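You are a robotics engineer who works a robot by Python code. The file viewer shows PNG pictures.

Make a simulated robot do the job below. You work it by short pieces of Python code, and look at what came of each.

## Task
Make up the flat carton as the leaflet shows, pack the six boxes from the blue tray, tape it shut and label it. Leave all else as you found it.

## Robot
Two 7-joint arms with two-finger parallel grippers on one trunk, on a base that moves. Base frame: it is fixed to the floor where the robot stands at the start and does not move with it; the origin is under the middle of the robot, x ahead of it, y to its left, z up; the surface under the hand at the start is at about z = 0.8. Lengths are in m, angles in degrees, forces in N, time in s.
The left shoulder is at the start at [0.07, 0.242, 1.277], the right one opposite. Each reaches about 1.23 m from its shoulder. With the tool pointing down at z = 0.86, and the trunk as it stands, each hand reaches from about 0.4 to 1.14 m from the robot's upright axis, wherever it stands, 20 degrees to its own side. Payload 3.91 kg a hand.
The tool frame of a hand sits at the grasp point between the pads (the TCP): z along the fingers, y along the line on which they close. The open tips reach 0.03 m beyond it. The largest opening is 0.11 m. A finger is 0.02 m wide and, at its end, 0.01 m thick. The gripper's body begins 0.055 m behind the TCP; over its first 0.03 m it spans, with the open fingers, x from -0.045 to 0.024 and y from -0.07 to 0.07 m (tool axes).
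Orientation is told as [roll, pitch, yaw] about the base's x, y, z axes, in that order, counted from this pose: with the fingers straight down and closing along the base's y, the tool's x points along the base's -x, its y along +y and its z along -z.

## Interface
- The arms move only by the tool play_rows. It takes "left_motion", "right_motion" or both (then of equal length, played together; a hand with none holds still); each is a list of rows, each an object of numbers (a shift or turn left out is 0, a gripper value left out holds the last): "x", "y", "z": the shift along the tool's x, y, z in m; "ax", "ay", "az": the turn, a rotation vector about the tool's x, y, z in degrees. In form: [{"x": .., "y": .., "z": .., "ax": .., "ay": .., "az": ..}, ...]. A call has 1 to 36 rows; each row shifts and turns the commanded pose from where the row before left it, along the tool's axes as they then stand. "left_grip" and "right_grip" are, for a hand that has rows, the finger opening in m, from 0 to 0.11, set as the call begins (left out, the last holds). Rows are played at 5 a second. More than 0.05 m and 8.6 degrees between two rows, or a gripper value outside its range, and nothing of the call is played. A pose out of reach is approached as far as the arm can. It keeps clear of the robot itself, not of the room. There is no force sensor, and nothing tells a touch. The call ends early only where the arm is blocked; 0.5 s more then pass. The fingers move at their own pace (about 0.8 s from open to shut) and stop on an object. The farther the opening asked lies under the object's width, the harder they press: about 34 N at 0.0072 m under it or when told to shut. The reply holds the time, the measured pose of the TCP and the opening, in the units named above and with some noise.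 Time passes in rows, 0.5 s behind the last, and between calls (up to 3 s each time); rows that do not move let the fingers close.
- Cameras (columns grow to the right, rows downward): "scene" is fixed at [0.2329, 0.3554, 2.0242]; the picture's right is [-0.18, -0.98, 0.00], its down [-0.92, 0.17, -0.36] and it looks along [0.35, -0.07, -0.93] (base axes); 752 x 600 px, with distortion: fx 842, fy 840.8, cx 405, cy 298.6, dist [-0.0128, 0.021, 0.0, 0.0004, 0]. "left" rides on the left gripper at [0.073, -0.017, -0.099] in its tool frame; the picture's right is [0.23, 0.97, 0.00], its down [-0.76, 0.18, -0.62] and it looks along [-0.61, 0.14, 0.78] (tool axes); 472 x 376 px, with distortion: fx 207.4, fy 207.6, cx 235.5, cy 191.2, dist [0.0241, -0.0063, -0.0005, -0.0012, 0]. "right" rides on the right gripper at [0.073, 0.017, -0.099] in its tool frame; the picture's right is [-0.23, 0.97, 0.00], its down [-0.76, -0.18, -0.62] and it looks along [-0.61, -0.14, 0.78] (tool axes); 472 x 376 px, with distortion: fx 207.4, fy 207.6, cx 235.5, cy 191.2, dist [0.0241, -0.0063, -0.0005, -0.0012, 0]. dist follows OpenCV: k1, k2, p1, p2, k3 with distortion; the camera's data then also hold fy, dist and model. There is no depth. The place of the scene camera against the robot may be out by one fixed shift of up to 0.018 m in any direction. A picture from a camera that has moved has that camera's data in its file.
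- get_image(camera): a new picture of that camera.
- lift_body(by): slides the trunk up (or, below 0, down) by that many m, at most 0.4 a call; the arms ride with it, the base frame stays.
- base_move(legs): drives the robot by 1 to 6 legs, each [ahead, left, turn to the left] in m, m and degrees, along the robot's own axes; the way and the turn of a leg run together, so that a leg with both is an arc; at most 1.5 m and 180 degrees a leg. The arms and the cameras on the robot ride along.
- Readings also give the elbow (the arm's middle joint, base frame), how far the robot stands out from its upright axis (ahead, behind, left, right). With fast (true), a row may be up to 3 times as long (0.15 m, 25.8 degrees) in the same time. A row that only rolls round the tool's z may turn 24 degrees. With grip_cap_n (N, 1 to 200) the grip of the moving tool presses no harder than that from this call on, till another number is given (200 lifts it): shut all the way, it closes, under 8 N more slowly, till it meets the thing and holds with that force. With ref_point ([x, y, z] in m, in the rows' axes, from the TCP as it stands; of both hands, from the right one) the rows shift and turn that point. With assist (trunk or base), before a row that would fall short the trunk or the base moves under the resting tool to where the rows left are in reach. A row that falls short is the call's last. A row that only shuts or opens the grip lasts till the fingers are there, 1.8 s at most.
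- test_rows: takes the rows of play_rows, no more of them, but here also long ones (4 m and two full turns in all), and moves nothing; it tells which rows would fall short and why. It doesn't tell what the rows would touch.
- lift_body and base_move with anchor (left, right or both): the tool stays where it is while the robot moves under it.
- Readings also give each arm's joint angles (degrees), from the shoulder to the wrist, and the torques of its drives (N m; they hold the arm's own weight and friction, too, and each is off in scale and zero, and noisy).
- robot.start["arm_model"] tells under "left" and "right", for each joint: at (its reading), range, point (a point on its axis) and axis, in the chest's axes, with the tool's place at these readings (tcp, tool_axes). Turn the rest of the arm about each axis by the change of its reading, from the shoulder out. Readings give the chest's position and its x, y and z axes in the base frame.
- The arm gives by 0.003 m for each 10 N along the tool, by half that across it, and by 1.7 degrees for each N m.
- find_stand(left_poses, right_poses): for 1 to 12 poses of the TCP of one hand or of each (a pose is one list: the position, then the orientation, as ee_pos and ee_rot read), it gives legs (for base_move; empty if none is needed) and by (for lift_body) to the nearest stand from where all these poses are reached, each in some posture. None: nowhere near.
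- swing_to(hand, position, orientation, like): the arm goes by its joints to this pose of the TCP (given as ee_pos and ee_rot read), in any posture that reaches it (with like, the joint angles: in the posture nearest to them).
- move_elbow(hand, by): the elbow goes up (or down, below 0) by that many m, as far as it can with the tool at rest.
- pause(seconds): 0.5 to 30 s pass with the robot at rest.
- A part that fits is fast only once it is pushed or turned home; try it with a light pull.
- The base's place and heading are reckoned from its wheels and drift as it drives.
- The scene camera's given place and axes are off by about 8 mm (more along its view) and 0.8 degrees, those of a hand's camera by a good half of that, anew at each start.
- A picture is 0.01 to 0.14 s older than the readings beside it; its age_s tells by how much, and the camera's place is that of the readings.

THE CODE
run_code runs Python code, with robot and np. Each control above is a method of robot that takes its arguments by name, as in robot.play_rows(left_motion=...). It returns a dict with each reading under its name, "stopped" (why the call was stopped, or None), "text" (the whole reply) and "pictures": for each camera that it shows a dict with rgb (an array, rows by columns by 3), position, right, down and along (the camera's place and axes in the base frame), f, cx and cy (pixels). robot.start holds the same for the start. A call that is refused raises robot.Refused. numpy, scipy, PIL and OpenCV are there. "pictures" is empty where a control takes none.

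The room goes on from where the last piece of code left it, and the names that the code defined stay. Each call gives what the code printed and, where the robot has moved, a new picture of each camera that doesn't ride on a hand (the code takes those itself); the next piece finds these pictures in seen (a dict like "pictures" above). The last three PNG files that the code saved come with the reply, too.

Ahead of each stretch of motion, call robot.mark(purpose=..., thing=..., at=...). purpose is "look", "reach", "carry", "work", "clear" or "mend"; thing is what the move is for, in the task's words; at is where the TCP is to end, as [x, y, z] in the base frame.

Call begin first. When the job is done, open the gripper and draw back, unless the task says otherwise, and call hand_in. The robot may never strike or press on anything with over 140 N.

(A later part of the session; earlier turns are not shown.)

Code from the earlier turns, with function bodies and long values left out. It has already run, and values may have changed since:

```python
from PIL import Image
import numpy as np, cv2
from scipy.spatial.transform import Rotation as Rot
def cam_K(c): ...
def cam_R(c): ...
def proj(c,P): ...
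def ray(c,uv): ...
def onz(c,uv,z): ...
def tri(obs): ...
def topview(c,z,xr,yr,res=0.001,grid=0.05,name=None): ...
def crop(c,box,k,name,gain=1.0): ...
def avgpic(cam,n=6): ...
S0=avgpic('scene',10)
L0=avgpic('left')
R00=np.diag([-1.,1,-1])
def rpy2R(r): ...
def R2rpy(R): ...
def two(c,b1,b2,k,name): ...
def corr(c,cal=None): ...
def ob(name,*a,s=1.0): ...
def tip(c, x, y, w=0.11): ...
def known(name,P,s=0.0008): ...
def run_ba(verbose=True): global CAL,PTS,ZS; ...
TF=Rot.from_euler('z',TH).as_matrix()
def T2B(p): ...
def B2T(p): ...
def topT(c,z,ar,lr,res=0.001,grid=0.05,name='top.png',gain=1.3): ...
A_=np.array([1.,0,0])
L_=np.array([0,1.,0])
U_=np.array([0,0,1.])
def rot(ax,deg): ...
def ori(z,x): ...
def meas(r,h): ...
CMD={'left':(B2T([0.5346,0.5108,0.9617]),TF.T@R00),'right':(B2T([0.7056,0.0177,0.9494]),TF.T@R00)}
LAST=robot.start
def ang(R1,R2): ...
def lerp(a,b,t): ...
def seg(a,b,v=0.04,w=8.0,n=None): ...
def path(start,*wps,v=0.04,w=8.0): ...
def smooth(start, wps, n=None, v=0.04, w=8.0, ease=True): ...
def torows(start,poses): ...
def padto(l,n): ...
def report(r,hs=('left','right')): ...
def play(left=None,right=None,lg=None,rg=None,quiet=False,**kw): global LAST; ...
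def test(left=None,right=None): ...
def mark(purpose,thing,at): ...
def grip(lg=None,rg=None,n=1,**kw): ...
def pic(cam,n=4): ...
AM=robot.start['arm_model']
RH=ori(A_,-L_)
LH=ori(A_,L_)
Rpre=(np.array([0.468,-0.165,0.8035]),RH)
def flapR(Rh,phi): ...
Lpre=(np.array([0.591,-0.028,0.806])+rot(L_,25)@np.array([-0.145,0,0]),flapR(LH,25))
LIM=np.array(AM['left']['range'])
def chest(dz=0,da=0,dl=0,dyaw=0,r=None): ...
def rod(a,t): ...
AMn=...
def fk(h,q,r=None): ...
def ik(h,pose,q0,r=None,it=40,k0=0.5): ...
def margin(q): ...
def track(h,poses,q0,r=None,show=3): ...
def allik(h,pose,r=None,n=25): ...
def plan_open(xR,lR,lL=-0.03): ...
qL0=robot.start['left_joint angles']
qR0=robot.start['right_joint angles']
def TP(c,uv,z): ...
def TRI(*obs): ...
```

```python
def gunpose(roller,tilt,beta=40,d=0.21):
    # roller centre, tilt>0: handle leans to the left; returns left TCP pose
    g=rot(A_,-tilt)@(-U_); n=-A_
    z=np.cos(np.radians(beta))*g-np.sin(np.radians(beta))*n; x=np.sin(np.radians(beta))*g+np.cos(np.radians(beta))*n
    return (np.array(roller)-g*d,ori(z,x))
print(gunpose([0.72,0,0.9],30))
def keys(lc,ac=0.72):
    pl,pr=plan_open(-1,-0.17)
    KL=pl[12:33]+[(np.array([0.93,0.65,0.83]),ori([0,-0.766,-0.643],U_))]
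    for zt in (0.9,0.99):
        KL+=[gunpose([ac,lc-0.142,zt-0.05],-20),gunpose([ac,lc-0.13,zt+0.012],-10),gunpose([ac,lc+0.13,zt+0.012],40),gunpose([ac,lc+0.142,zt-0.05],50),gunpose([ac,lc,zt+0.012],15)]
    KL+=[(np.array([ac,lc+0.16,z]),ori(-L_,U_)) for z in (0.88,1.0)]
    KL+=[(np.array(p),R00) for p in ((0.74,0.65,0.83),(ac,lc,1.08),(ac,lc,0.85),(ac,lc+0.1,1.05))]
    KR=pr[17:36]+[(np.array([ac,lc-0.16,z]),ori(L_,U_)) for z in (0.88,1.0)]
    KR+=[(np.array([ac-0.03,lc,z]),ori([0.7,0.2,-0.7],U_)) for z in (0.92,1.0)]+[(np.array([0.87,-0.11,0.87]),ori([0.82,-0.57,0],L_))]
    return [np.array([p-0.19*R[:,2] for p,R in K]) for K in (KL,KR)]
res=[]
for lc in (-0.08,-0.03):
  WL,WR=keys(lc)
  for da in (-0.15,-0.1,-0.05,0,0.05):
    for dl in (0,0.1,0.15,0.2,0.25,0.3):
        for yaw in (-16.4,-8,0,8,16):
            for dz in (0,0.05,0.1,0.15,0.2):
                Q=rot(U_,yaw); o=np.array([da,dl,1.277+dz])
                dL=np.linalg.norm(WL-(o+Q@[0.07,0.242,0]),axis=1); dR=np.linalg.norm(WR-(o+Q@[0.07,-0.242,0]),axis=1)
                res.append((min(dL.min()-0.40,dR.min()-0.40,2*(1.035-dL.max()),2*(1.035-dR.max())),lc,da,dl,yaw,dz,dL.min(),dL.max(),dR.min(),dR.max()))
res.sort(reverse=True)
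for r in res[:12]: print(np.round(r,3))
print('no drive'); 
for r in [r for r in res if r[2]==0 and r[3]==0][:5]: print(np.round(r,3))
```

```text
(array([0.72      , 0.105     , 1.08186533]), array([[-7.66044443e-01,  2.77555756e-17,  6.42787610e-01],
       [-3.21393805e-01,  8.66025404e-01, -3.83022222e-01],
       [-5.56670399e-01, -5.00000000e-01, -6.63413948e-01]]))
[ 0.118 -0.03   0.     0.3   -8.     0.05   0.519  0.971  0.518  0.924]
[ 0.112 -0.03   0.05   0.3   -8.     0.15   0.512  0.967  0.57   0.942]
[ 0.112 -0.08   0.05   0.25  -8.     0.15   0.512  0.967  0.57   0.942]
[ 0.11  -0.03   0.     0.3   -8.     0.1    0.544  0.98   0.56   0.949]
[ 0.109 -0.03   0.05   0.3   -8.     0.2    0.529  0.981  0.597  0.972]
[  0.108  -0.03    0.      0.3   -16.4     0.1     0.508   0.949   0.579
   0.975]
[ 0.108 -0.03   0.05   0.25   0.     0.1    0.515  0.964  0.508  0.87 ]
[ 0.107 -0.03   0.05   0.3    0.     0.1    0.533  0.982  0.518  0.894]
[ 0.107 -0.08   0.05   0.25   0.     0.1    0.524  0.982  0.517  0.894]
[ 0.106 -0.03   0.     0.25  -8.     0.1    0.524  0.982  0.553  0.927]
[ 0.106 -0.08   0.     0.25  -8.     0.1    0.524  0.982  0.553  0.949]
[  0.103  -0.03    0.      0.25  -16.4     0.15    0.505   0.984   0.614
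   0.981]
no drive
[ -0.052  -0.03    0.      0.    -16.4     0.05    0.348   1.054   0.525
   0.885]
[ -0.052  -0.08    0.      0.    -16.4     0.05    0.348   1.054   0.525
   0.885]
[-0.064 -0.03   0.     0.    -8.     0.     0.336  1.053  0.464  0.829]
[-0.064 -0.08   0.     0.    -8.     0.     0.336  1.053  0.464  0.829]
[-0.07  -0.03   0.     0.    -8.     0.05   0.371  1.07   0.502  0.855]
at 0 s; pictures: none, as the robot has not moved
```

```python
rs=chest(0.14,0,0.25,0)
pl,pr=plan_open(-1,-0.17)
print('R'); s=allik('right',pr[17],rs); o=track('right',pr[17:],[-1,30,-62,99,-94,-47,25],rs,show=3)
print('L'); o=track('left',pl[12:],[10,30,-60,118,-40,-80,-15],rs,show=3)
print('gun'); allik('left',(np.array([0.93,0.65,0.83]),ori([0,-0.766,-0.643],U_)),rs)
lc=-0.03;ac=0.72;zt=0.99
K=[gunpose([ac,lc-0.142,zt-0.05],-20),gunpose([ac,lc-0.13,zt+0.012],-10),gunpose([ac,lc,zt+0.012],15),gunpose([ac,lc+0.13,zt+0.012],40),gunpose([ac,lc+0.142,zt-0.05],50)]
s=allik('left',K[0],rs); o=track('left',path(*K),s[0][0],rs)
```

```text
R
    [-22.  24. -12. 105.  19.  12. -92.] m 39 elb [-0.2  -0.16  0.94]
    [ -5.  48. -46. 105. -96. -37.  42.] m 39 elb [-0.12 -0.37  1.04]
    [ 17.  56. -77. 105. -84. -54.  42.] m 39 elb [-0.02 -0.44  1.1 ]
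    [-23.   8.   2. 105. -58.  19. -26.] m 31 elb [-0.19 -0.02  0.91]
    [-23.  12.  -1. 105. 134. -15. 145.] m 27 elb [-0.2  -0.06  0.91]
0 [  1.  52. -56. 105. -92. -43.  42.] err 0.000 m 39 elb [-0.09 -0.4   1.06]
3 [  5.  51. -54. 106. -77. -36.  30.] err 0.000 m 38 elb [-0.06 -0.4   1.05]
6 [ 12.  58. -60. 116. -33. -37.  -2.] err 0.000 m 28 elb [-0.04 -0.45  1.11]
9 [ 10.  54. -60. 116. -58. -47. -16.] err 0.000 m 28 elb [-0.05 -0.42  1.08]
12 [ 12.  53. -64. 116. -70. -49. -39.] err 0.000 m 28 elb [-0.03 -0.42  1.07]
15 [ 13.  50. -67. 117. -71. -50. -71.] err 0.000 m 27 elb [-0.02 -0.41  1.06]
18 [ 13.  49. -67. 117. -71. -50. -83.] err 0.000 m 27 elb [-0.02 -0.4   1.05]
21 [ 20.  55. -64. 128. -35. -50. -96.] err 0.000 m 16 elb [ 0.   -0.45  1.1 ]
24 [  44.   58.  -69.  132.   14.  -63. -115.] err 0.000 m 12 elb [ 0.1  -0.49  1.2 ]
27 [  65.   53.  -77.  122.   50.  -73. -126.] err 0.000 m 22 elb [ 0.19 -0.49  1.27]
30 [  76.   44.  -86.  102.   74.  -81. -138.] err 0.000 m 34 elb [ 0.28 -0.45  1.32]
31 [  78.   41.  -89.   95.   81.  -84. -142.] err 0.000 m 30 elb [ 0.32 -0.43  1.33]
L
0 [  6.   6. -64. 104. -56. -88. -14.] err 0.000 m 27 elb [0.21 0.46 0.88]
3 [  5.   3. -54. 102. -48. -82. -21.] err 0.000 m 26 elb [0.2  0.44 0.88]
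6 [  6.  -3. -44. 105. -28. -93. -35.] err 0.000 m 20 elb [0.2  0.39 0.88]
9 [  3.   2. -51. 113. -49. -86. -31.] err 0.000 m 25 elb [0.18 0.43 0.88]
12 [ -2.  10. -53. 117. -72. -75. -21.] err 0.000 m 27 elb [0.16 0.52 0.88]
15 [ -7.  18. -50. 123. -78. -71. -16.] err 0.000 m 21 elb [0.14 0.61 0.9 ]
18 [-10.  20. -47. 125. -78. -68. -14.] err 0.000 m 19 elb [0.12 0.64 0.9 ]
21 [ -4.   9. -41. 131. -56. -75. -40.] err 0.000 m 13 elb [0.14 0.52 0.88]
24 [ 10.  -5. -30. 130. -35. -97. -62.] err 0.000 m 14 elb [0.24 0.36 0.89]
27 [  23.  -13.  -17.  117.  -24. -114.  -69.] err 0.006 m 1 elb [0.33 0.27 0.95]
30 [  32.  -22.    0.   96.  -26. -114.  -78.] err 0.046 m 1 elb [0.37 0.18 1.01]
31 [  36.  -22.    6.   88.  -27. -114.  -79.] err 0.066 m 1 elb [0.39 0.18 1.03]
gun
    [  47.   56.  -72.   49.  -40.   67. -110.] m 47 elb [0.49 0.81 1.2 ]
    [ 30.  48. -27.  49. 107. -79.  78.] m 36 elb [0.45 0.77 1.11]
    [  30.   47.  -26.   49.  -74.   80. -101.] m 35 elb [0.45 0.77 1.1 ]
    [ 27.  36.   3.  49.  79. -92.  79.] m 23 elb [0.45 0.7  1.04]
    [  69.   14.  119.   49.  120.  100. -148.] m 15 elb [0.64 0.48 1.21]
    [  82.   -9.  -95.   69.   44. -103.   85.] m 12 elb [0.6  0.2  1.34]
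    [  95.  -12. -114.   69. -114.   91.  -86.] m 11 elb [0.6  0.18 1.45]
    [  54.  -15.  -57.   69.   -8. -113.   55.] m 2 elb [0.5  0.18 1.13]
0 [  85.   -6.  -96.   74.   48. -102.   89.] err 0.000 m 13 elb [0.62 0.23 1.36]
3 [ 92.   5. -99.  90.  54. -95. 101.] err 0.000 m 20 elb [0.66 0.32 1.43]
6 [ 91.  20. -98. 107.  48. -88. 110.] err 0.000 m 27 elb [0.68 0.46 1.42]
9 [ 83.  35. -92. 120.  39. -81. 112.] err 0.000 m 24 elb [0.66 0.6  1.36]
12 [ 70.  51. -82. 128.  31. -69. 112.] err 0.000 m 16 elb [0.58 0.74 1.29]
15 [ 53.  62. -71. 130.  23. -52. 115.] err 0.000 m 14 elb [0.49 0.84 1.26]
17 [ 39.  63. -64. 127.  14. -41. 119.] err 0.000 m 17 elb [0.45 0.86 1.22]
at 0 s; pictures: none, as the robot has not moved
```

```python
mark('reach','flat carton',[0.468,-0.17,0.8035])
r=robot.lift_body(by=0.13); LAST=r
for h in CMD: CMD[h]=(CMD[h][0]+U_*0.13,CMD[h][1])
report(r)
def swing(h,pose,like=None):
    global LAST
    kw={} if like is None else dict(like=[float(x) for x in like])
    r=robot.swing_to(hand=h,position=[float(x) for x in T2B(pose[0])],orientation=[float(x) for x in R2rpy(TF@pose[1])],**kw); LAST=r
    CMD[h]=(np.array(pose[0],float),pose[1]); report(r,[h]); return r
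tgt=(np.array([0.455,-0.37,0.96]),RH)
q,e,pts=ik('right',tgt,[1,48,-56,115,-92,-43,42]); print(q.round(0),e,pts[3].round(2))
# joint-space preview
q0=np.array(LAST['right_joint angles'])
for t in np.linspace(0,1,6):
    p,R,pts,_=fk('right',q0+(q-q0)*t); print(p.round(2),R[:,2].round(2),pts[3].round(2))
r=swing('right',tgt,q); print(r['text'])
```

```text
left p [0.6566 0.335  1.0502] err mm [ -0.6  -3.9 -41.5] rot err [-0.4  0.4  0. ] w 0.1102 q [-2.8, 76.7, -3.4, 126.2, 75.7, -92.5, 35.8] tq [14.89, 36.16, 14.28, 4.95, -0.49, -0.63, -0.12] elb [0.31 0.71 1.23]
right p [ 0.6802 -0.1831  1.0384] err mm [ -1.7  -0.7 -41. ] rot err [-0.1  0.1  0. ] w 0.1099 q [63.2, 26.0, -71.0, 105.8, -112.0, 102.0, -106.6] tq [48.64, -1.31, 16.74, 8.53, -0.07, 0.25, 0.32] elb [ 0.38 -0.58  1.14]
t 2.6 stopped the arm was blocked; the commanded pose is now the measured one chest [0.0106, 0.0043, 1.3583]
[ -0.  59. -48. 132. -63. -44.  11.] 4.910994103217535e-16 [-0.11 -0.69  1.06]
[ 0.67 -0.19  1.05] [ 0.01 -0.   -1.  ] [ 0.38 -0.58  1.14]
[ 0.62 -0.14  0.99] [ 0.04  0.55 -0.83] [ 0.28 -0.61  1.07]
[ 0.58 -0.13  0.98] [ 0.23  0.86 -0.46] [ 0.18 -0.64  1.02]
[ 0.56 -0.17  0.99] [ 0.56  0.83 -0.1 ] [ 0.08 -0.66  1.01]
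[ 0.52 -0.26  0.99] [0.87 0.49 0.06] [-0.02 -0.68  1.02]
[ 0.45 -0.37  0.96] [1. 0. 0.] [-0.11 -0.69  1.06]
right p [ 0.4548 -0.3693  0.9597] err mm [-0.2  0.7 -0.3] rot err [-0.2 -0.1 -0. ] w 0.1099 q [-2.6, 58.7, -45.5, 132.4, -63.4, -43.1, 10.7] tq [11.37, 20.99, 7.93, 15.77, -0.63, 0.07, 0.21] elb [-0.12 -0.69  1.05]
t 8.3 stopped None chest [0.0051, 0.0024, 1.3573]
time_s: 8.3
left_ee_pos: [0.5345, 0.5081, 1.0495]
left_ee_rot: [-0.5, 0.3, 0.0]
left_gripper_width: 0.1102
left_joint angles: [-2.1, 76.3, -4.1, 125.5, 75.6, -92.7, 35.3]
left_joint torques: [14.66, 36.72, 15.04, 5.26, -0.41, -0.6, -0.13]
left_elbow: [0.1019, 0.7691, 1.2256]
right_ee_pos: [0.5406, -0.2257, 0.9597]
right_ee_rot: [-90.1, 0.2, 106.4]
right_gripper_width: 0.1099
right_joint angles: [-2.6, 58.7, -45.5, 132.4, -63.4, -43.1, 10.7]
right_joint torques: [11.37, 20.99, 7.93, 15.77, -0.63, 0.07, 0.21]
right_elbow: [0.0825, -0.6915, 1.0535]
trunk travel left (down, up): [-0.803, 0.137]
robot x, y, heading: [-0.0046, 0.0015, 0.2]
stands out: [0.591, 0.27, 0.863, 0.783]
chest position: [0.0051, 0.0024, 1.3573]
chest axes: [[1.0, 0.0, -0.0043], [0.0, 1.0, -0.0012], [0.0043, 0.0012, 1.0]]
at 8 s; pictures: scene
```

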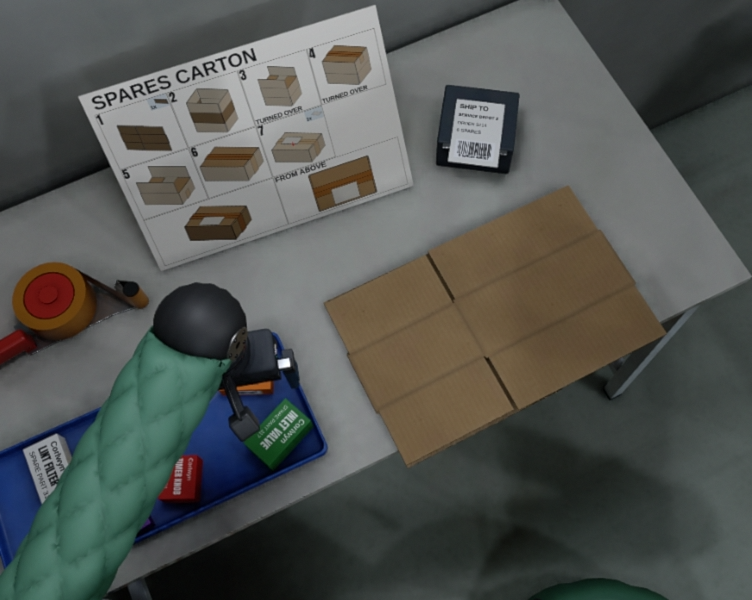

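```python
CMD['left']=meas(LAST,'left')
R1=pic('right'); L1=pic('left'); S1=pic('scene',8)
crop(R1,(0,0,472,376),2,'a.png',1.6); crop(L1,(0,0,472,376),2,'b.png',1.6); crop(S1,(0,400,300,600),4,'c.png',1.6)
print(R1['position'],R1['along'],R1['down'])
```

```text
[ 0.4681 -0.3239  0.9425] [0.5807 0.8017 0.1415] [-0.8117  0.5568  0.1761]
at 8 s; pictures: a.png, b.png, c.png
```

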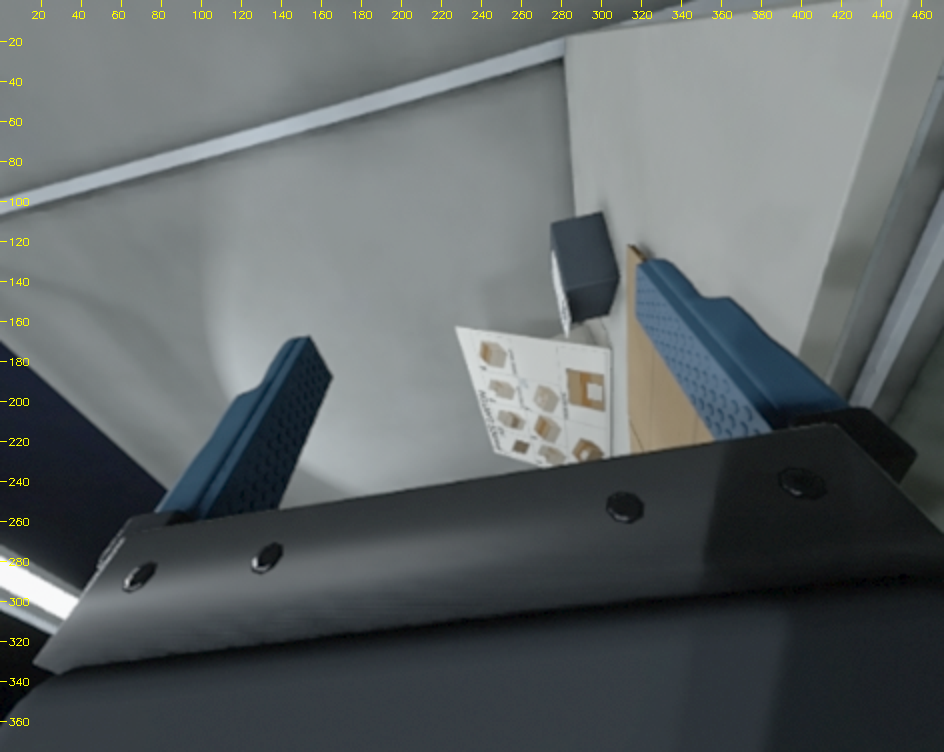

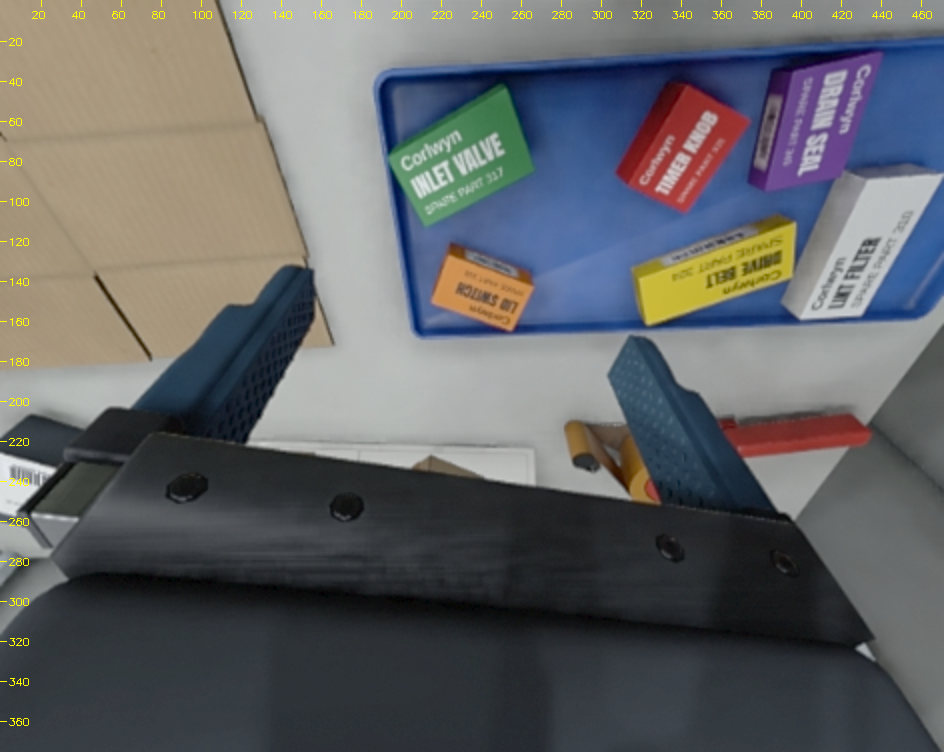

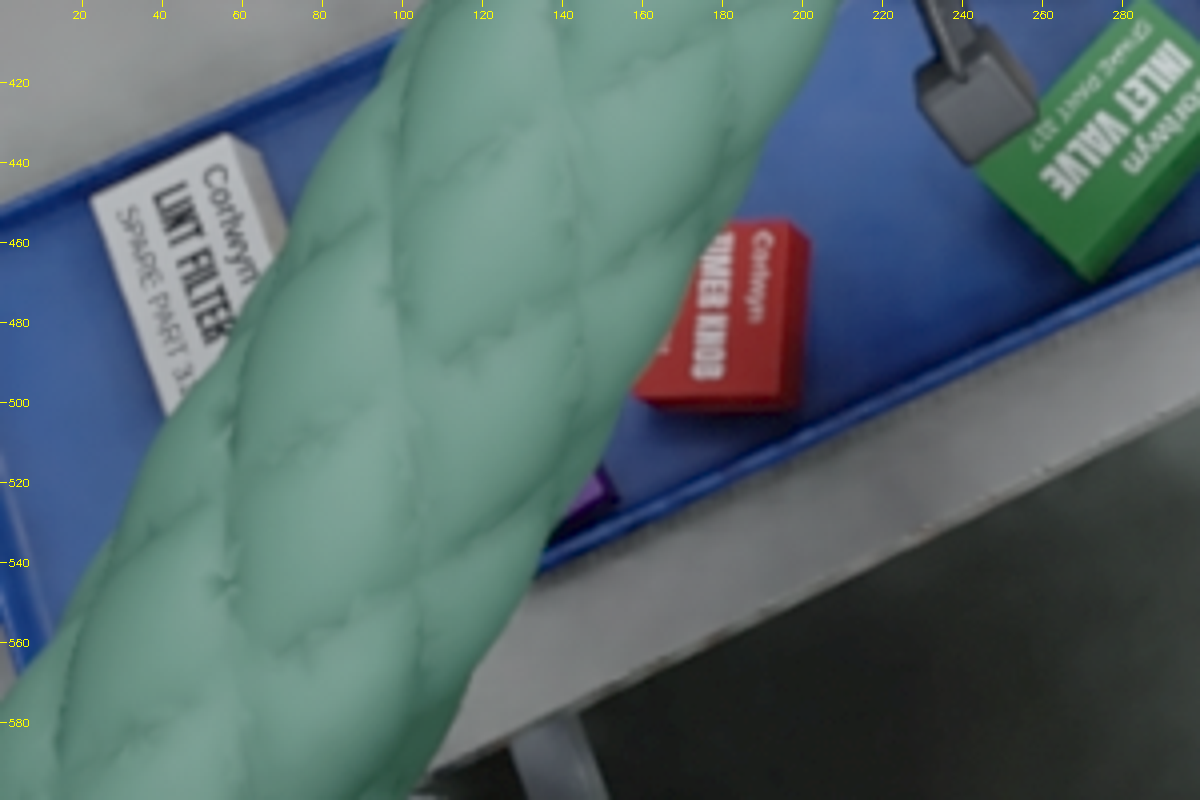

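```python
p,R=CMD['right']; w=p-0.19*R[:,2]
Q=rot(U_,62); R2=Q@R; look=(w+0.19*R2[:,2]+np.array([0.06,0,0]),R2)
ps=smooth(CMD['right'],[look]); t=test(None,ps)
```

```text
every row is in reach
at 8 s; pictures: scene
```

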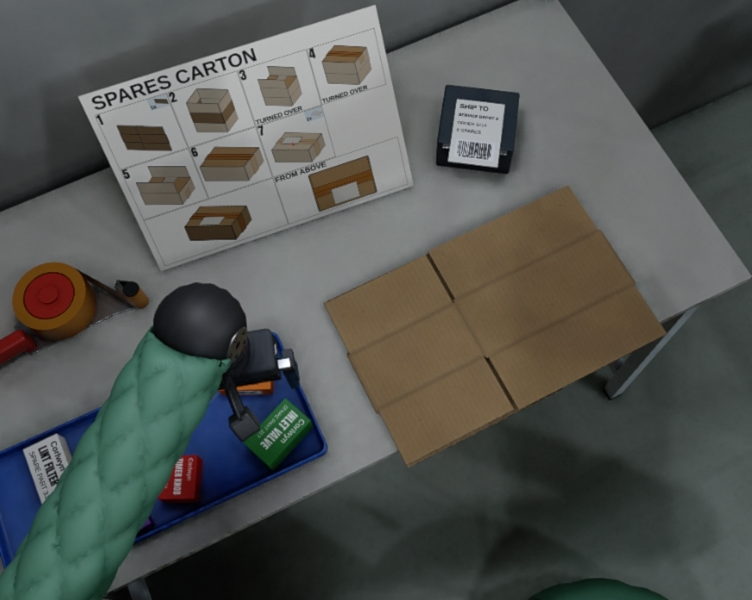

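```python
mark('look','space round the left elbow',look[0])
play(None,ps)
R2c=pic('right')
a=np.clip(255*(R2c['rgb']/255.)**(1/1.6),0,255).astype(np.uint8)
Image.fromarray(np.rot90(a,-1)).resize((376*3,472*3),Image.BICUBIC).save('a.png')
print(proj(corr(R2c),[LAST['left_elbow']]))
```

```text
right p [ 0.413  -0.2024  0.9592] err mm [-1.2 -0.2 -0.8] rot err [ 0.3  0.1 -0.3] w 0.1099 q [43.2, 62.4, -93.1, 128.3, -146.9, -19.5, 99.7] tq [22.28, 15.91, 10.18, 14.01, -0.22, -0.7, 0.23] elb [ 0.05 -0.75  1.15]
t 10.8 stopped None chest [0.0075, 0.0016, 1.3557]
[[207.86167953 186.5837218 ]]
at 11 s; pictures: scene, a.png
```

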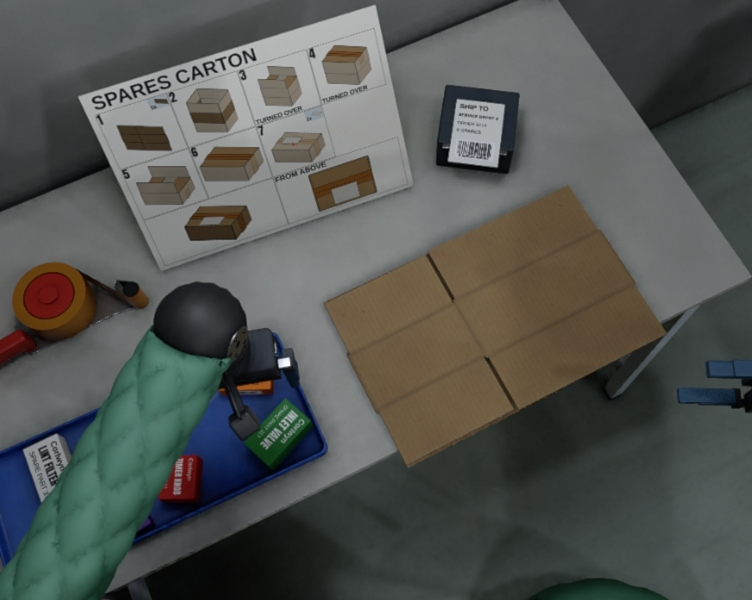

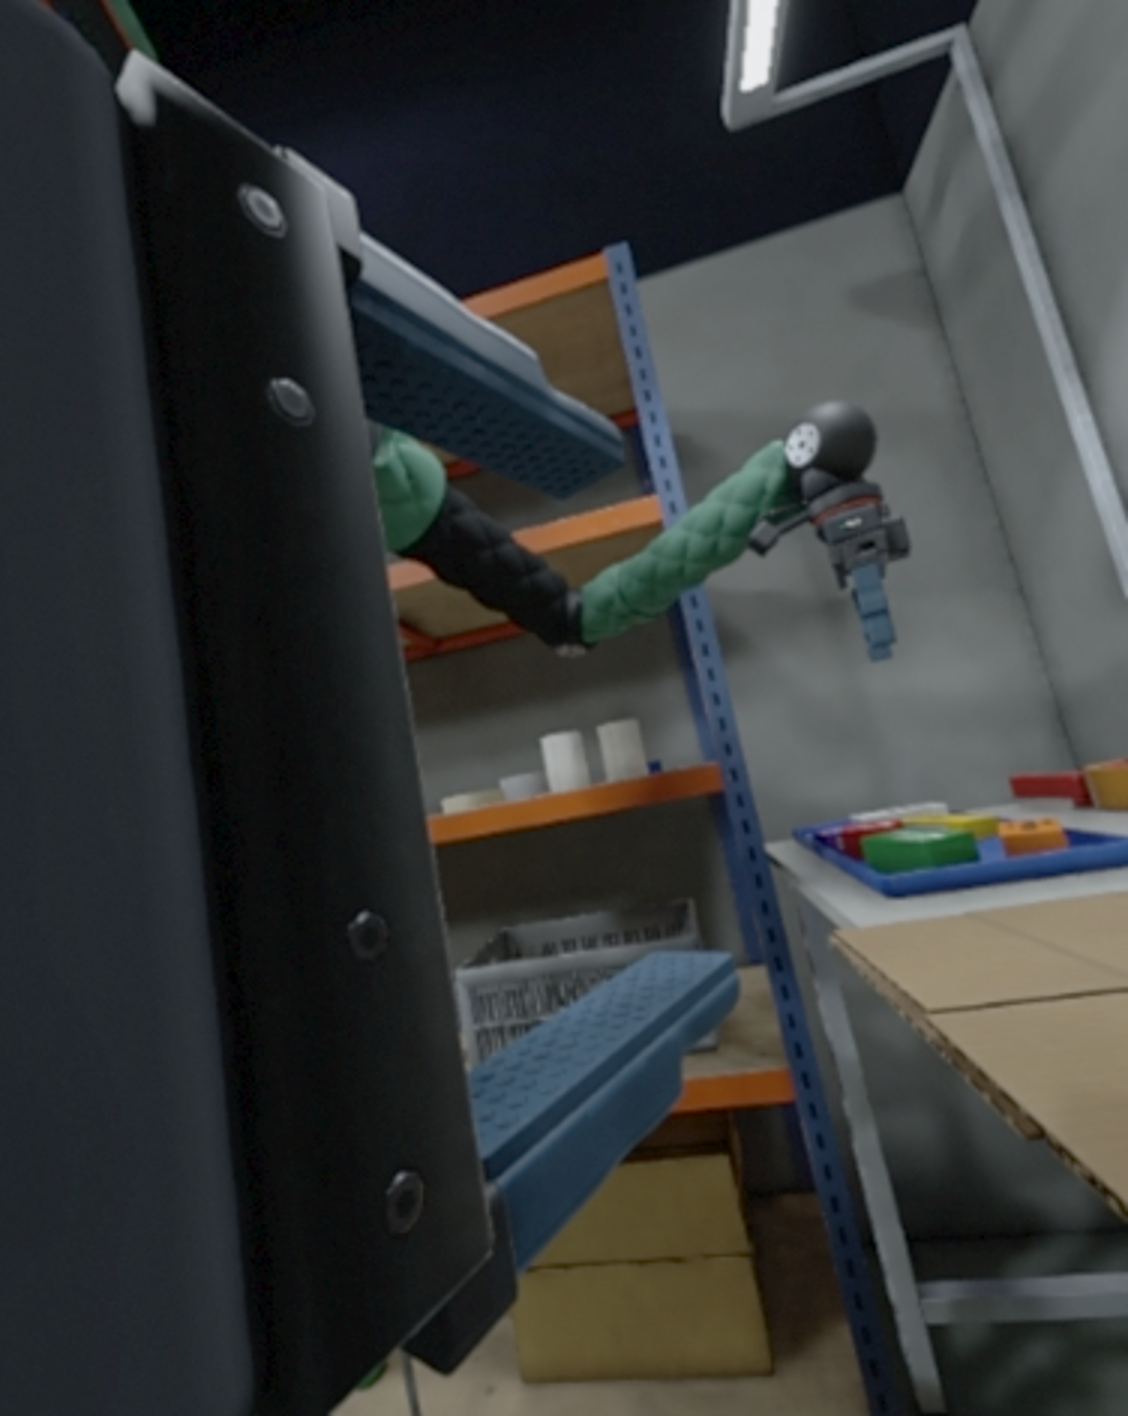

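```python
def un(X,Y): return (Y/3-0.33,375-(X/3-0.33))
c=corr(R2c); o=B2T(c['position']); print(o)
def onl(c,uv,l):
    c=corr(c); d=B2T(ray(c,uv)); o=B2T(c['position']); return o+d*((l-o[1])/d[:,1])[:,None]
def ona(c,uv,a):
    c=corr(c); d=B2T(ray(c,uv)); o=B2T(c['position']); return o+d*((a-o[0])/d[:,0])[:,None]
pts=dict(up_top=(608,250),up_topR=(627,243),up_bot=(868,1415),up_botR=(888,1415),b3lo=(390,588),b3lo2=(663,522),b3hi=(658,497),b2lo=(430,845),b2lo2=(722,790),b2hi=(719,763),b1=(795,1100),top=(465,300))
for l in (0.72,0.78):
    print(l)
    for k,v in pts.items(): print('  ',k,onl(R2c,[un(*v)],l)[0].round(3))
print('box feet',TP(R2c,[un(520,1380),un(770,1372),un(930,1410)],0.0).round(3))
print('table corner',TP(R2c,[un(765,845)],0.8).round(3), TP(L1,[(472,162),(400,256)],0.8).round(3))
print('wall foot',TP(R2c,[un(760,1195),un(880,1245),un(1120,1240)],0.0).round(3))
crop(R2c,(60,60,472,260),3,'a.png',1.8)
```

```text
[ 0.4327611  -0.31832542  0.93977101]
0.72
   up_top [0.517 0.72  1.891]
   up_topR [0.552 0.72  1.892]
   up_bot [0.512 0.72  0.043]
   up_botR [0.538 0.72  0.042]
   b3lo [0.007 0.72  1.374]
   b3lo2 [0.509 0.72  1.368]
   b3hi [0.51  0.72  1.414]
   b2lo [0.008 0.72  0.904]
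   b2lo2 [0.508 0.72  0.907]
   b2hi [0.513 0.72  0.95 ]
   b1 [0.511 0.72  0.445]
   top [0.242 0.72  1.887]
0.78
   up_top [0.522 0.78  1.946]
   up_topR [0.559 0.78  1.947]
   up_bot [ 0.516  0.78  -0.009]
   up_botR [ 0.544  0.78  -0.009]
   b3lo [-0.017  0.78   1.399]
   b3lo2 [0.514 0.78  1.393]
   b3hi [0.515 0.78  1.441]
   b2lo [-0.016  0.78   0.902]
   b2lo2 [0.513 0.78  0.906]
   b2hi [0.518 0.78  0.951]
   b1 [0.516 0.78  0.417]
   top [0.231 0.78  1.941]
box feet [[-0.024  0.842  0.   ]
 [ 0.389  0.841  0.   ]
 [ 0.601  0.775 -0.   ]]
table corner [[0.565 0.822 0.8  ]] [[0.808 0.769 0.8  ]
 [1.106 0.763 0.8  ]]
wall foot [[0.432 1.264 0.   ]
 [0.633 1.095 0.   ]
 [1.03  1.074 0.   ]]
at 11 s; pictures: a.png
```

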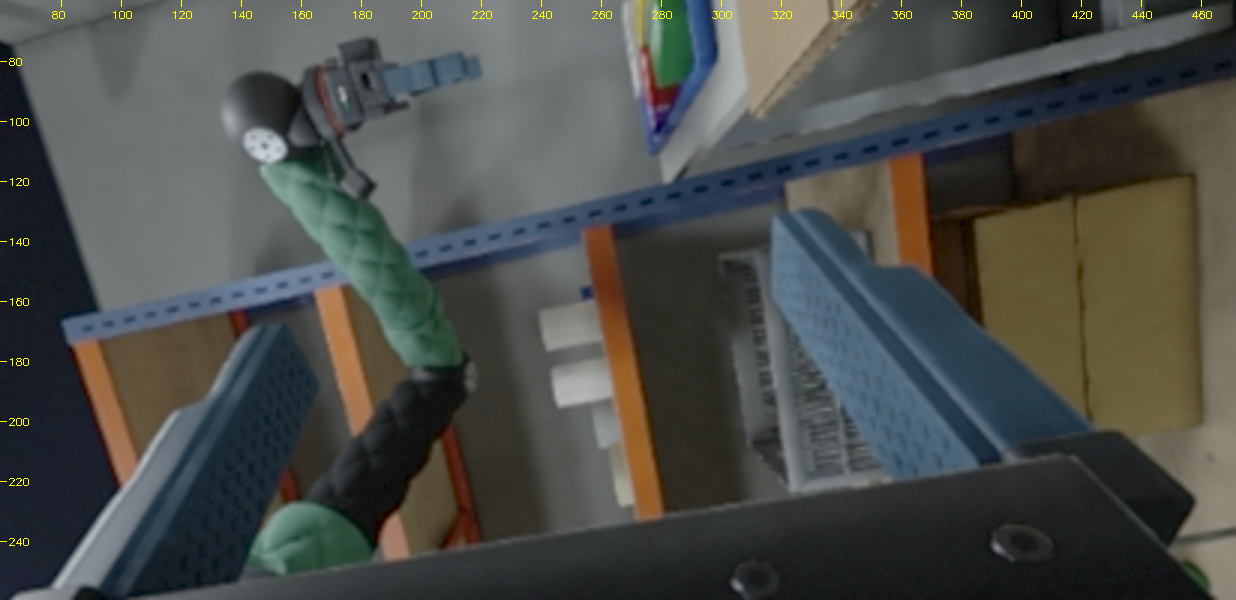

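```python
def emul(h,poses,q0=None,r=None,show=3,k0=0.0,start=None):
    r=r or LAST; q=np.array(q0 if q0 is not None else LAST[h+'_joint angles'],float); out=[]
    for i,ps in enumerate(poses):
        q,e,pts=ik(h,ps,q,r,it=7,k0=k0); out.append((q,e,pts))
        if show and (i%show==0 or i==len(poses)-1): print(i,q.round(0),'err %.3f'%e,'m %.0f'%margin(q),'elb',pts[3].round(2))
    print('max elbow l %.2f'%max(o[2][3][1] for o in out),'min margin %.0f'%min(margin(o[0]) for o in out))
    return out
for k0 in (0,0.5): emul('right',ps,[-2.6,58.7,-45.5,132.4,-63.4,-43.1,10.7],show=20,k0=k0)
Rpre=(np.array([0.468,-0.17,0.8035]),RH)
Lpre=(np.array([0.591,-0.03,0.806])+rot(L_,25)@np.array([-0.145,0,0]),rot(L_,25)@LH)
pr=smooth(CMD['right'],[(np.array([0.44,-0.19,0.88]),lerp(CMD['right'],Rpre,0.8)[1]),Rpre])
pl=smooth(CMD['left'],[(np.array([0.58,0.12,0.93]),lerp(CMD['left'],Lpre,0.55)[1]),Lpre])
print(len(pl),len(pr)); n=max(len(pl),len(pr))
emul('right',pr); emul('left',pl); test(pl,pr);
```

```text
0 [ -1.  59. -46. 132. -64. -39.  12.] err 0.000 m 12 elb [-0.11 -0.69  1.05]
8 [  46.   62.  -95.  127. -145.  -20.   99.] err 0.000 m 17 elb [ 0.06 -0.75  1.15]
max elbow l -0.69 min margin 12
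0 [ -1.  59. -47. 132. -64. -39.  12.] err 0.000 m 12 elb [-0.11 -0.69  1.05]
8 [  49.   61.  -99.  127. -140.  -21.   95.] err 0.000 m 17 elb [ 0.07 -0.75  1.16]
max elbow l -0.69 min margin 12
13 10
0 [  36.   61.  -86.  128. -141.  -17.   93.] err 0.000 m 16 elb [ 0.04 -0.74  1.12]
3 [  -9.   44.  -40.  128. -123.    0.   58.] err 0.000 m 16 elb [-0.14 -0.59  0.95]
6 [ -27.   15.  -21.  126. -136.    7.   50.] err 0.000 m 18 elb [-0.24 -0.32  0.87]
9 [ -28.    2.  -20.  114. -143.   -3.   45.] err 0.000 m 21 elb [-0.22 -0.2   0.86]
max elbow l -0.20 min margin 16
0 [  3.  74. -10. 127.  70. -94.  34.] err 0.000 m 17 elb [0.32 0.7  1.21]
3 [  12.   63.  -29.  135.   41. -100.   30.] err 0.000 m 9 elb [0.35 0.64 1.11]
6 [  17.   53.  -49.  137.    9. -103.   21.] err 0.000 m 7 elb [0.37 0.57 1.03]
9 [  19.   45.  -69.  136.  -20. -104.   10.] err 0.000 m 8 elb [0.37 0.51 0.98]
12 [  21.   39.  -83.  131.  -40. -103.    1.] err 0.000 m 12 elb [0.38 0.46 0.94]
max elbow l 0.70 min margin 7
every row is in reach
at 11 s; pictures: scene
```

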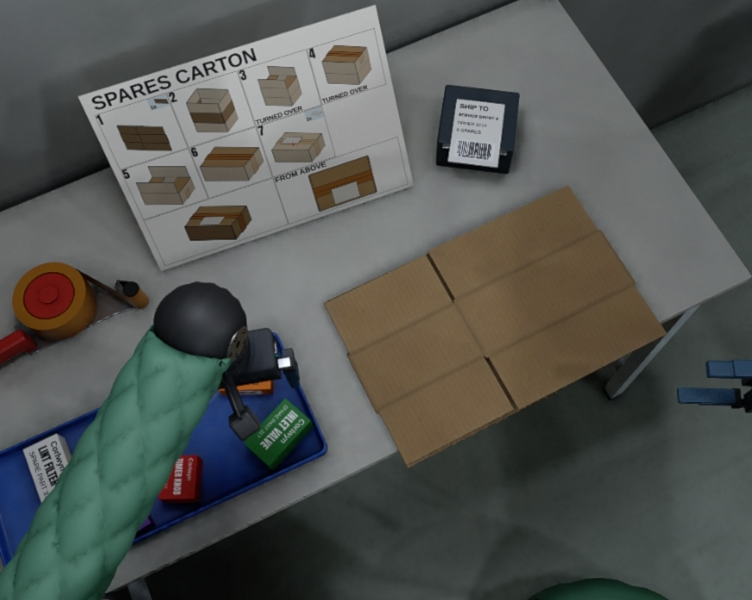

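```python
for mid in ([0.45,-0.30,0.90],[0.45,-0.27,0.87],[0.44,-0.33,0.90]):
    pr=smooth(CMD['right'],[(np.array(mid),lerp(CMD['right'],Rpre,0.95)[1]),Rpre]); print(mid); emul('right',pr,show=4)
q,e,pts=ik('right',Rpre,[5,35,-62,112,-80,-50,15],k0=0); print(q.round(0),pts[3].round(2))
q0=np.array(LAST['right_joint angles'])
for t in np.linspace(0,1,9):
    p,R,pts,_=fk('right',q0+(q-q0)*t); print(p.round(3),R[:,2].round(2),pts[3].round(2))
```

```text
[0.45, -0.3, 0.9]
0 [  37.   62.  -87.  128. -142.  -17.   94.] err 0.000 m 16 elb [ 0.03 -0.75  1.13]
4 [ -17.   41.  -28.  129. -114.    2.   49.] err 0.000 m 15 elb [-0.19 -0.56  0.95]
8 [ -28.    7.  -11.  125. -132.    8.   43.] err 0.000 m 19 elb [-0.24 -0.25  0.87]
12 [ -28.    2.  -20.  114. -136.   -4.   39.] err 0.000 m 25 elb [-0.22 -0.2   0.86]
max elbow l -0.20 min margin 15
[0.45, -0.27, 0.87]
0 [  37.   62.  -87.  128. -142.  -17.   94.] err 0.000 m 16 elb [ 0.03 -0.74  1.13]
4 [ -16.   40.  -30.  127. -117.    1.   51.] err 0.000 m 17 elb [-0.18 -0.55  0.94]
8 [ -29.    7.  -14.  122. -132.    4.   42.] err 0.000 m 22 elb [-0.24 -0.25  0.87]
11 [ -28.    2.  -20.  114. -136.   -4.   38.] err 0.000 m 25 elb [-0.22 -0.2   0.86]
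max elbow l -0.20 min margin 16
[0.44, -0.33, 0.9]
0 [  37.   62.  -87.  128. -142.  -18.   94.] err 0.000 m 16 elb [ 0.03 -0.75  1.13]
4 [ -18.   43.  -26.  129. -107.   -0.   44.] err 0.000 m 15 elb [-0.19 -0.57  0.96]
8 [ -29.    8.  -10.  124. -125.    8.   37.] err 0.000 m 20 elb [-0.24 -0.25  0.87]
12 [ -28.    3.  -21.  114. -129.   -4.   32.] err 0.000 m 26 elb [-0.22 -0.21  0.86]
max elbow l -0.21 min margin 15
[  3.  35. -64. 114. -78. -50.   9.] [-0.05 -0.54  0.9 ]
[ 0.405 -0.203  0.962] [0.47 0.88 0.01] [ 0.05 -0.75  1.15]
[ 0.416 -0.185  0.959] [0.52 0.85 0.11] [ 0.05 -0.73  1.11]
[ 0.429 -0.17   0.954] [0.58 0.79 0.2 ] [ 0.05 -0.71  1.08]
[ 0.442 -0.161  0.946] [0.67 0.7  0.26] [ 0.05 -0.69  1.04]
[ 0.456 -0.157  0.932] [0.76 0.58 0.29] [ 0.04 -0.67  1.01]
[ 0.467 -0.157  0.911] [0.85 0.45 0.29] [ 0.02 -0.64  0.97]
[ 0.475 -0.16   0.883] [0.93 0.3  0.23] [ 0.   -0.61  0.94]
[ 0.475 -0.165  0.847] [0.98 0.15 0.14] [-0.02 -0.57  0.92]
[ 0.468 -0.17   0.804] [ 1. -0.  0.] [-0.05 -0.54  0.9 ]
at 11 s; pictures: none, as the robot has not moved
```

```python
mark('reach','flat carton',[0.468,-0.17,0.8035])
r=swing('right',(np.array([0.448,-0.17,0.8035]),RH),[3,35,-64,114,-78,-50,9])
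assert not r['stopped']
pr=seg(CMD['right'],Rpre,n=len(pl))
play(pl,pr,0.022,0.03)
R3=pic('right'); L3=pic('left')
crop(R3,(0,0,472,376),2,'a.png',1.6); crop(L3,(0,0,472,376),2,'b.png',1.6)
```

```text
right p [ 0.4477 -0.1707  0.8034] err mm [-0.3 -0.7 -0.1] rot err [ 0.3 -0.1 -0. ] w 0.1099 q [2.7, 37.6, -67.1, 115.9, -80.1, -53.0, 10.8] tq [10.76, 9.02, 2.6, 18.5, -0.94, -0.06, 0.11] elb [-0.05 -0.55  0.91]
t 14.1 stopped None chest [0.0059, 0.003, 1.3574]
left p [ 0.4569 -0.0279  0.8685] err mm [-2.7  2.1  1.2] rot err [-0.4 -0.1 -0. ] w 0.0225 q [20.1, 38.7, -82.9, 131.8, -41.1, -103.3, 1.0] tq [14.68, 11.33, 6.09, 15.06, -1.3, -0.7, -0.13] elb [0.38 0.46 0.94]
right p [ 0.4667 -0.1714  0.8035] err mm [-1.3 -1.4  0. ] rot err [ 0.   0.2 -0. ] w 0.03 q [4.0, 36.4, -66.4, 115.0, -78.2, -51.9, 9.3] tq [10.19, 7.05, 3.71, 17.22, -0.96, -0.1, 0.2] elb [-0.04 -0.55  0.9 ]
t 17.7 stopped None chest [0.0053, -0.0, 1.3567]
at 18 s; pictures: scene, a.png, b.png
```

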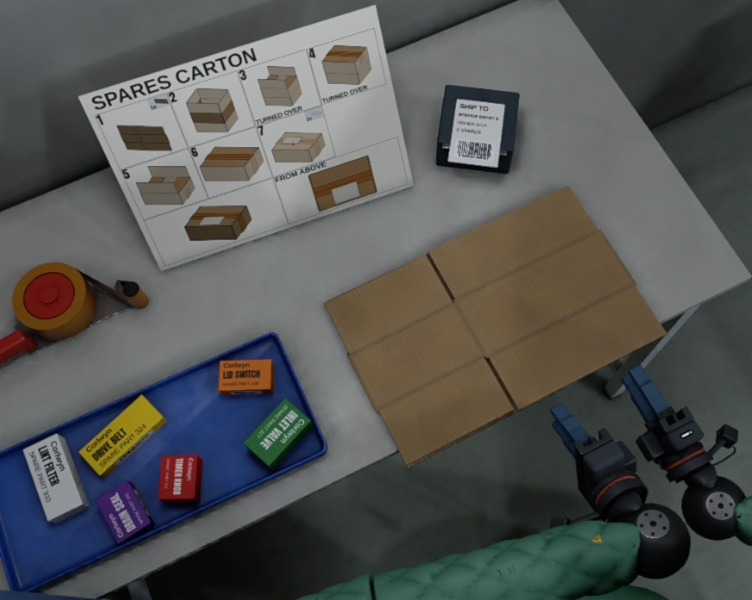

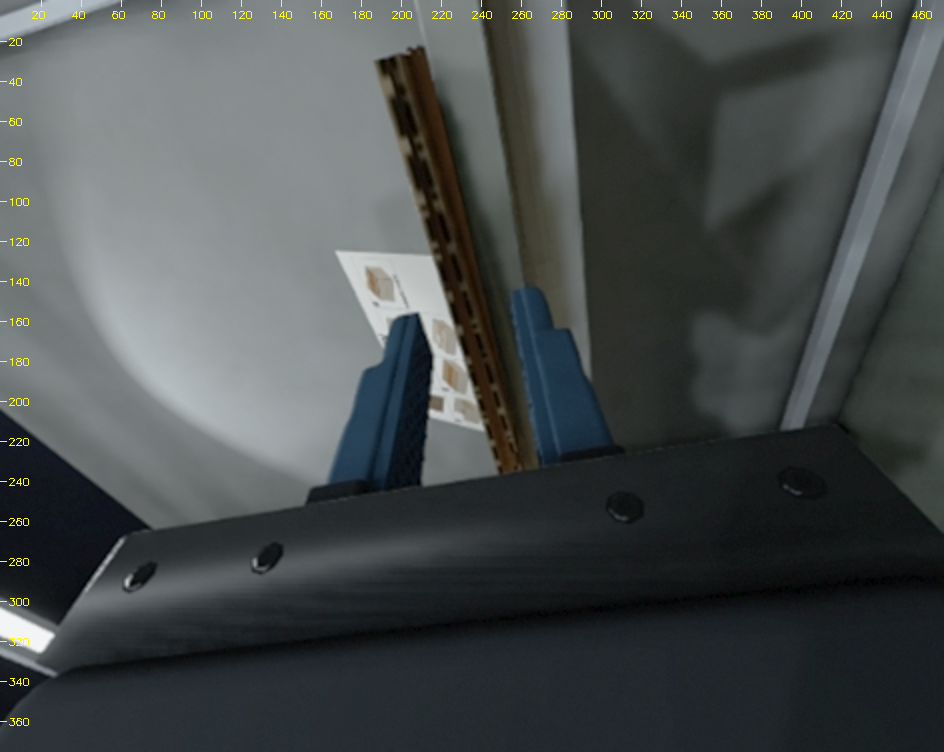

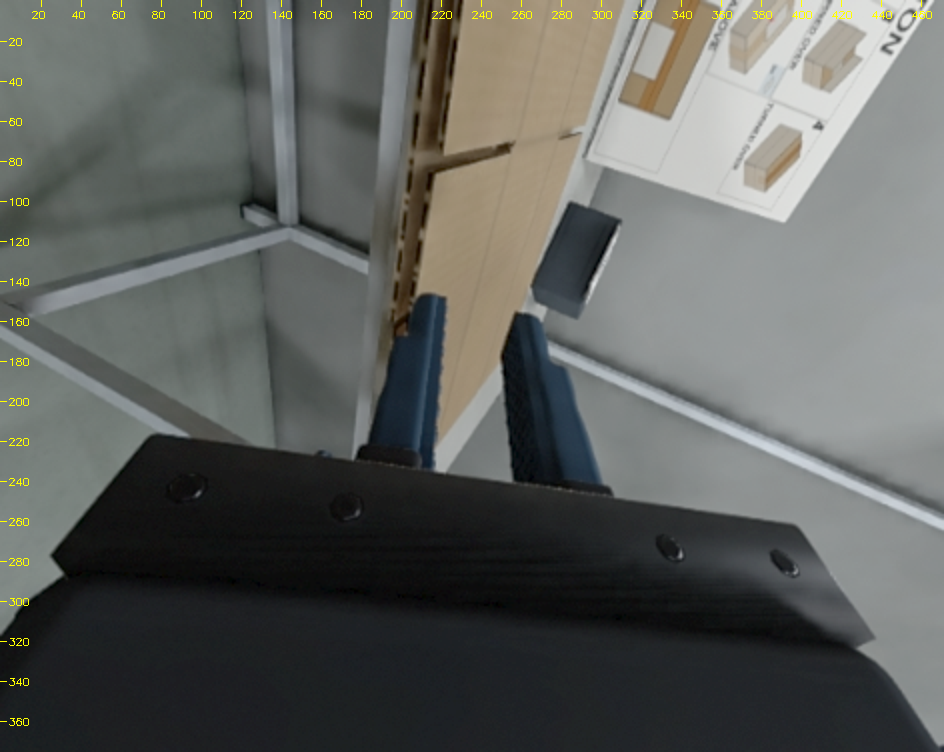

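```python
S3=pic('scene',8)
crop(R3,(150,10,300,240),5,'a.png',1.8); crop(L3,(170,0,410,180),5,'b.png',1.5); crop(S3,(490,310,752,470),5,'c.png',1.8)
```

```text
at 18 s; pictures: a.png, b.png, c.png
```

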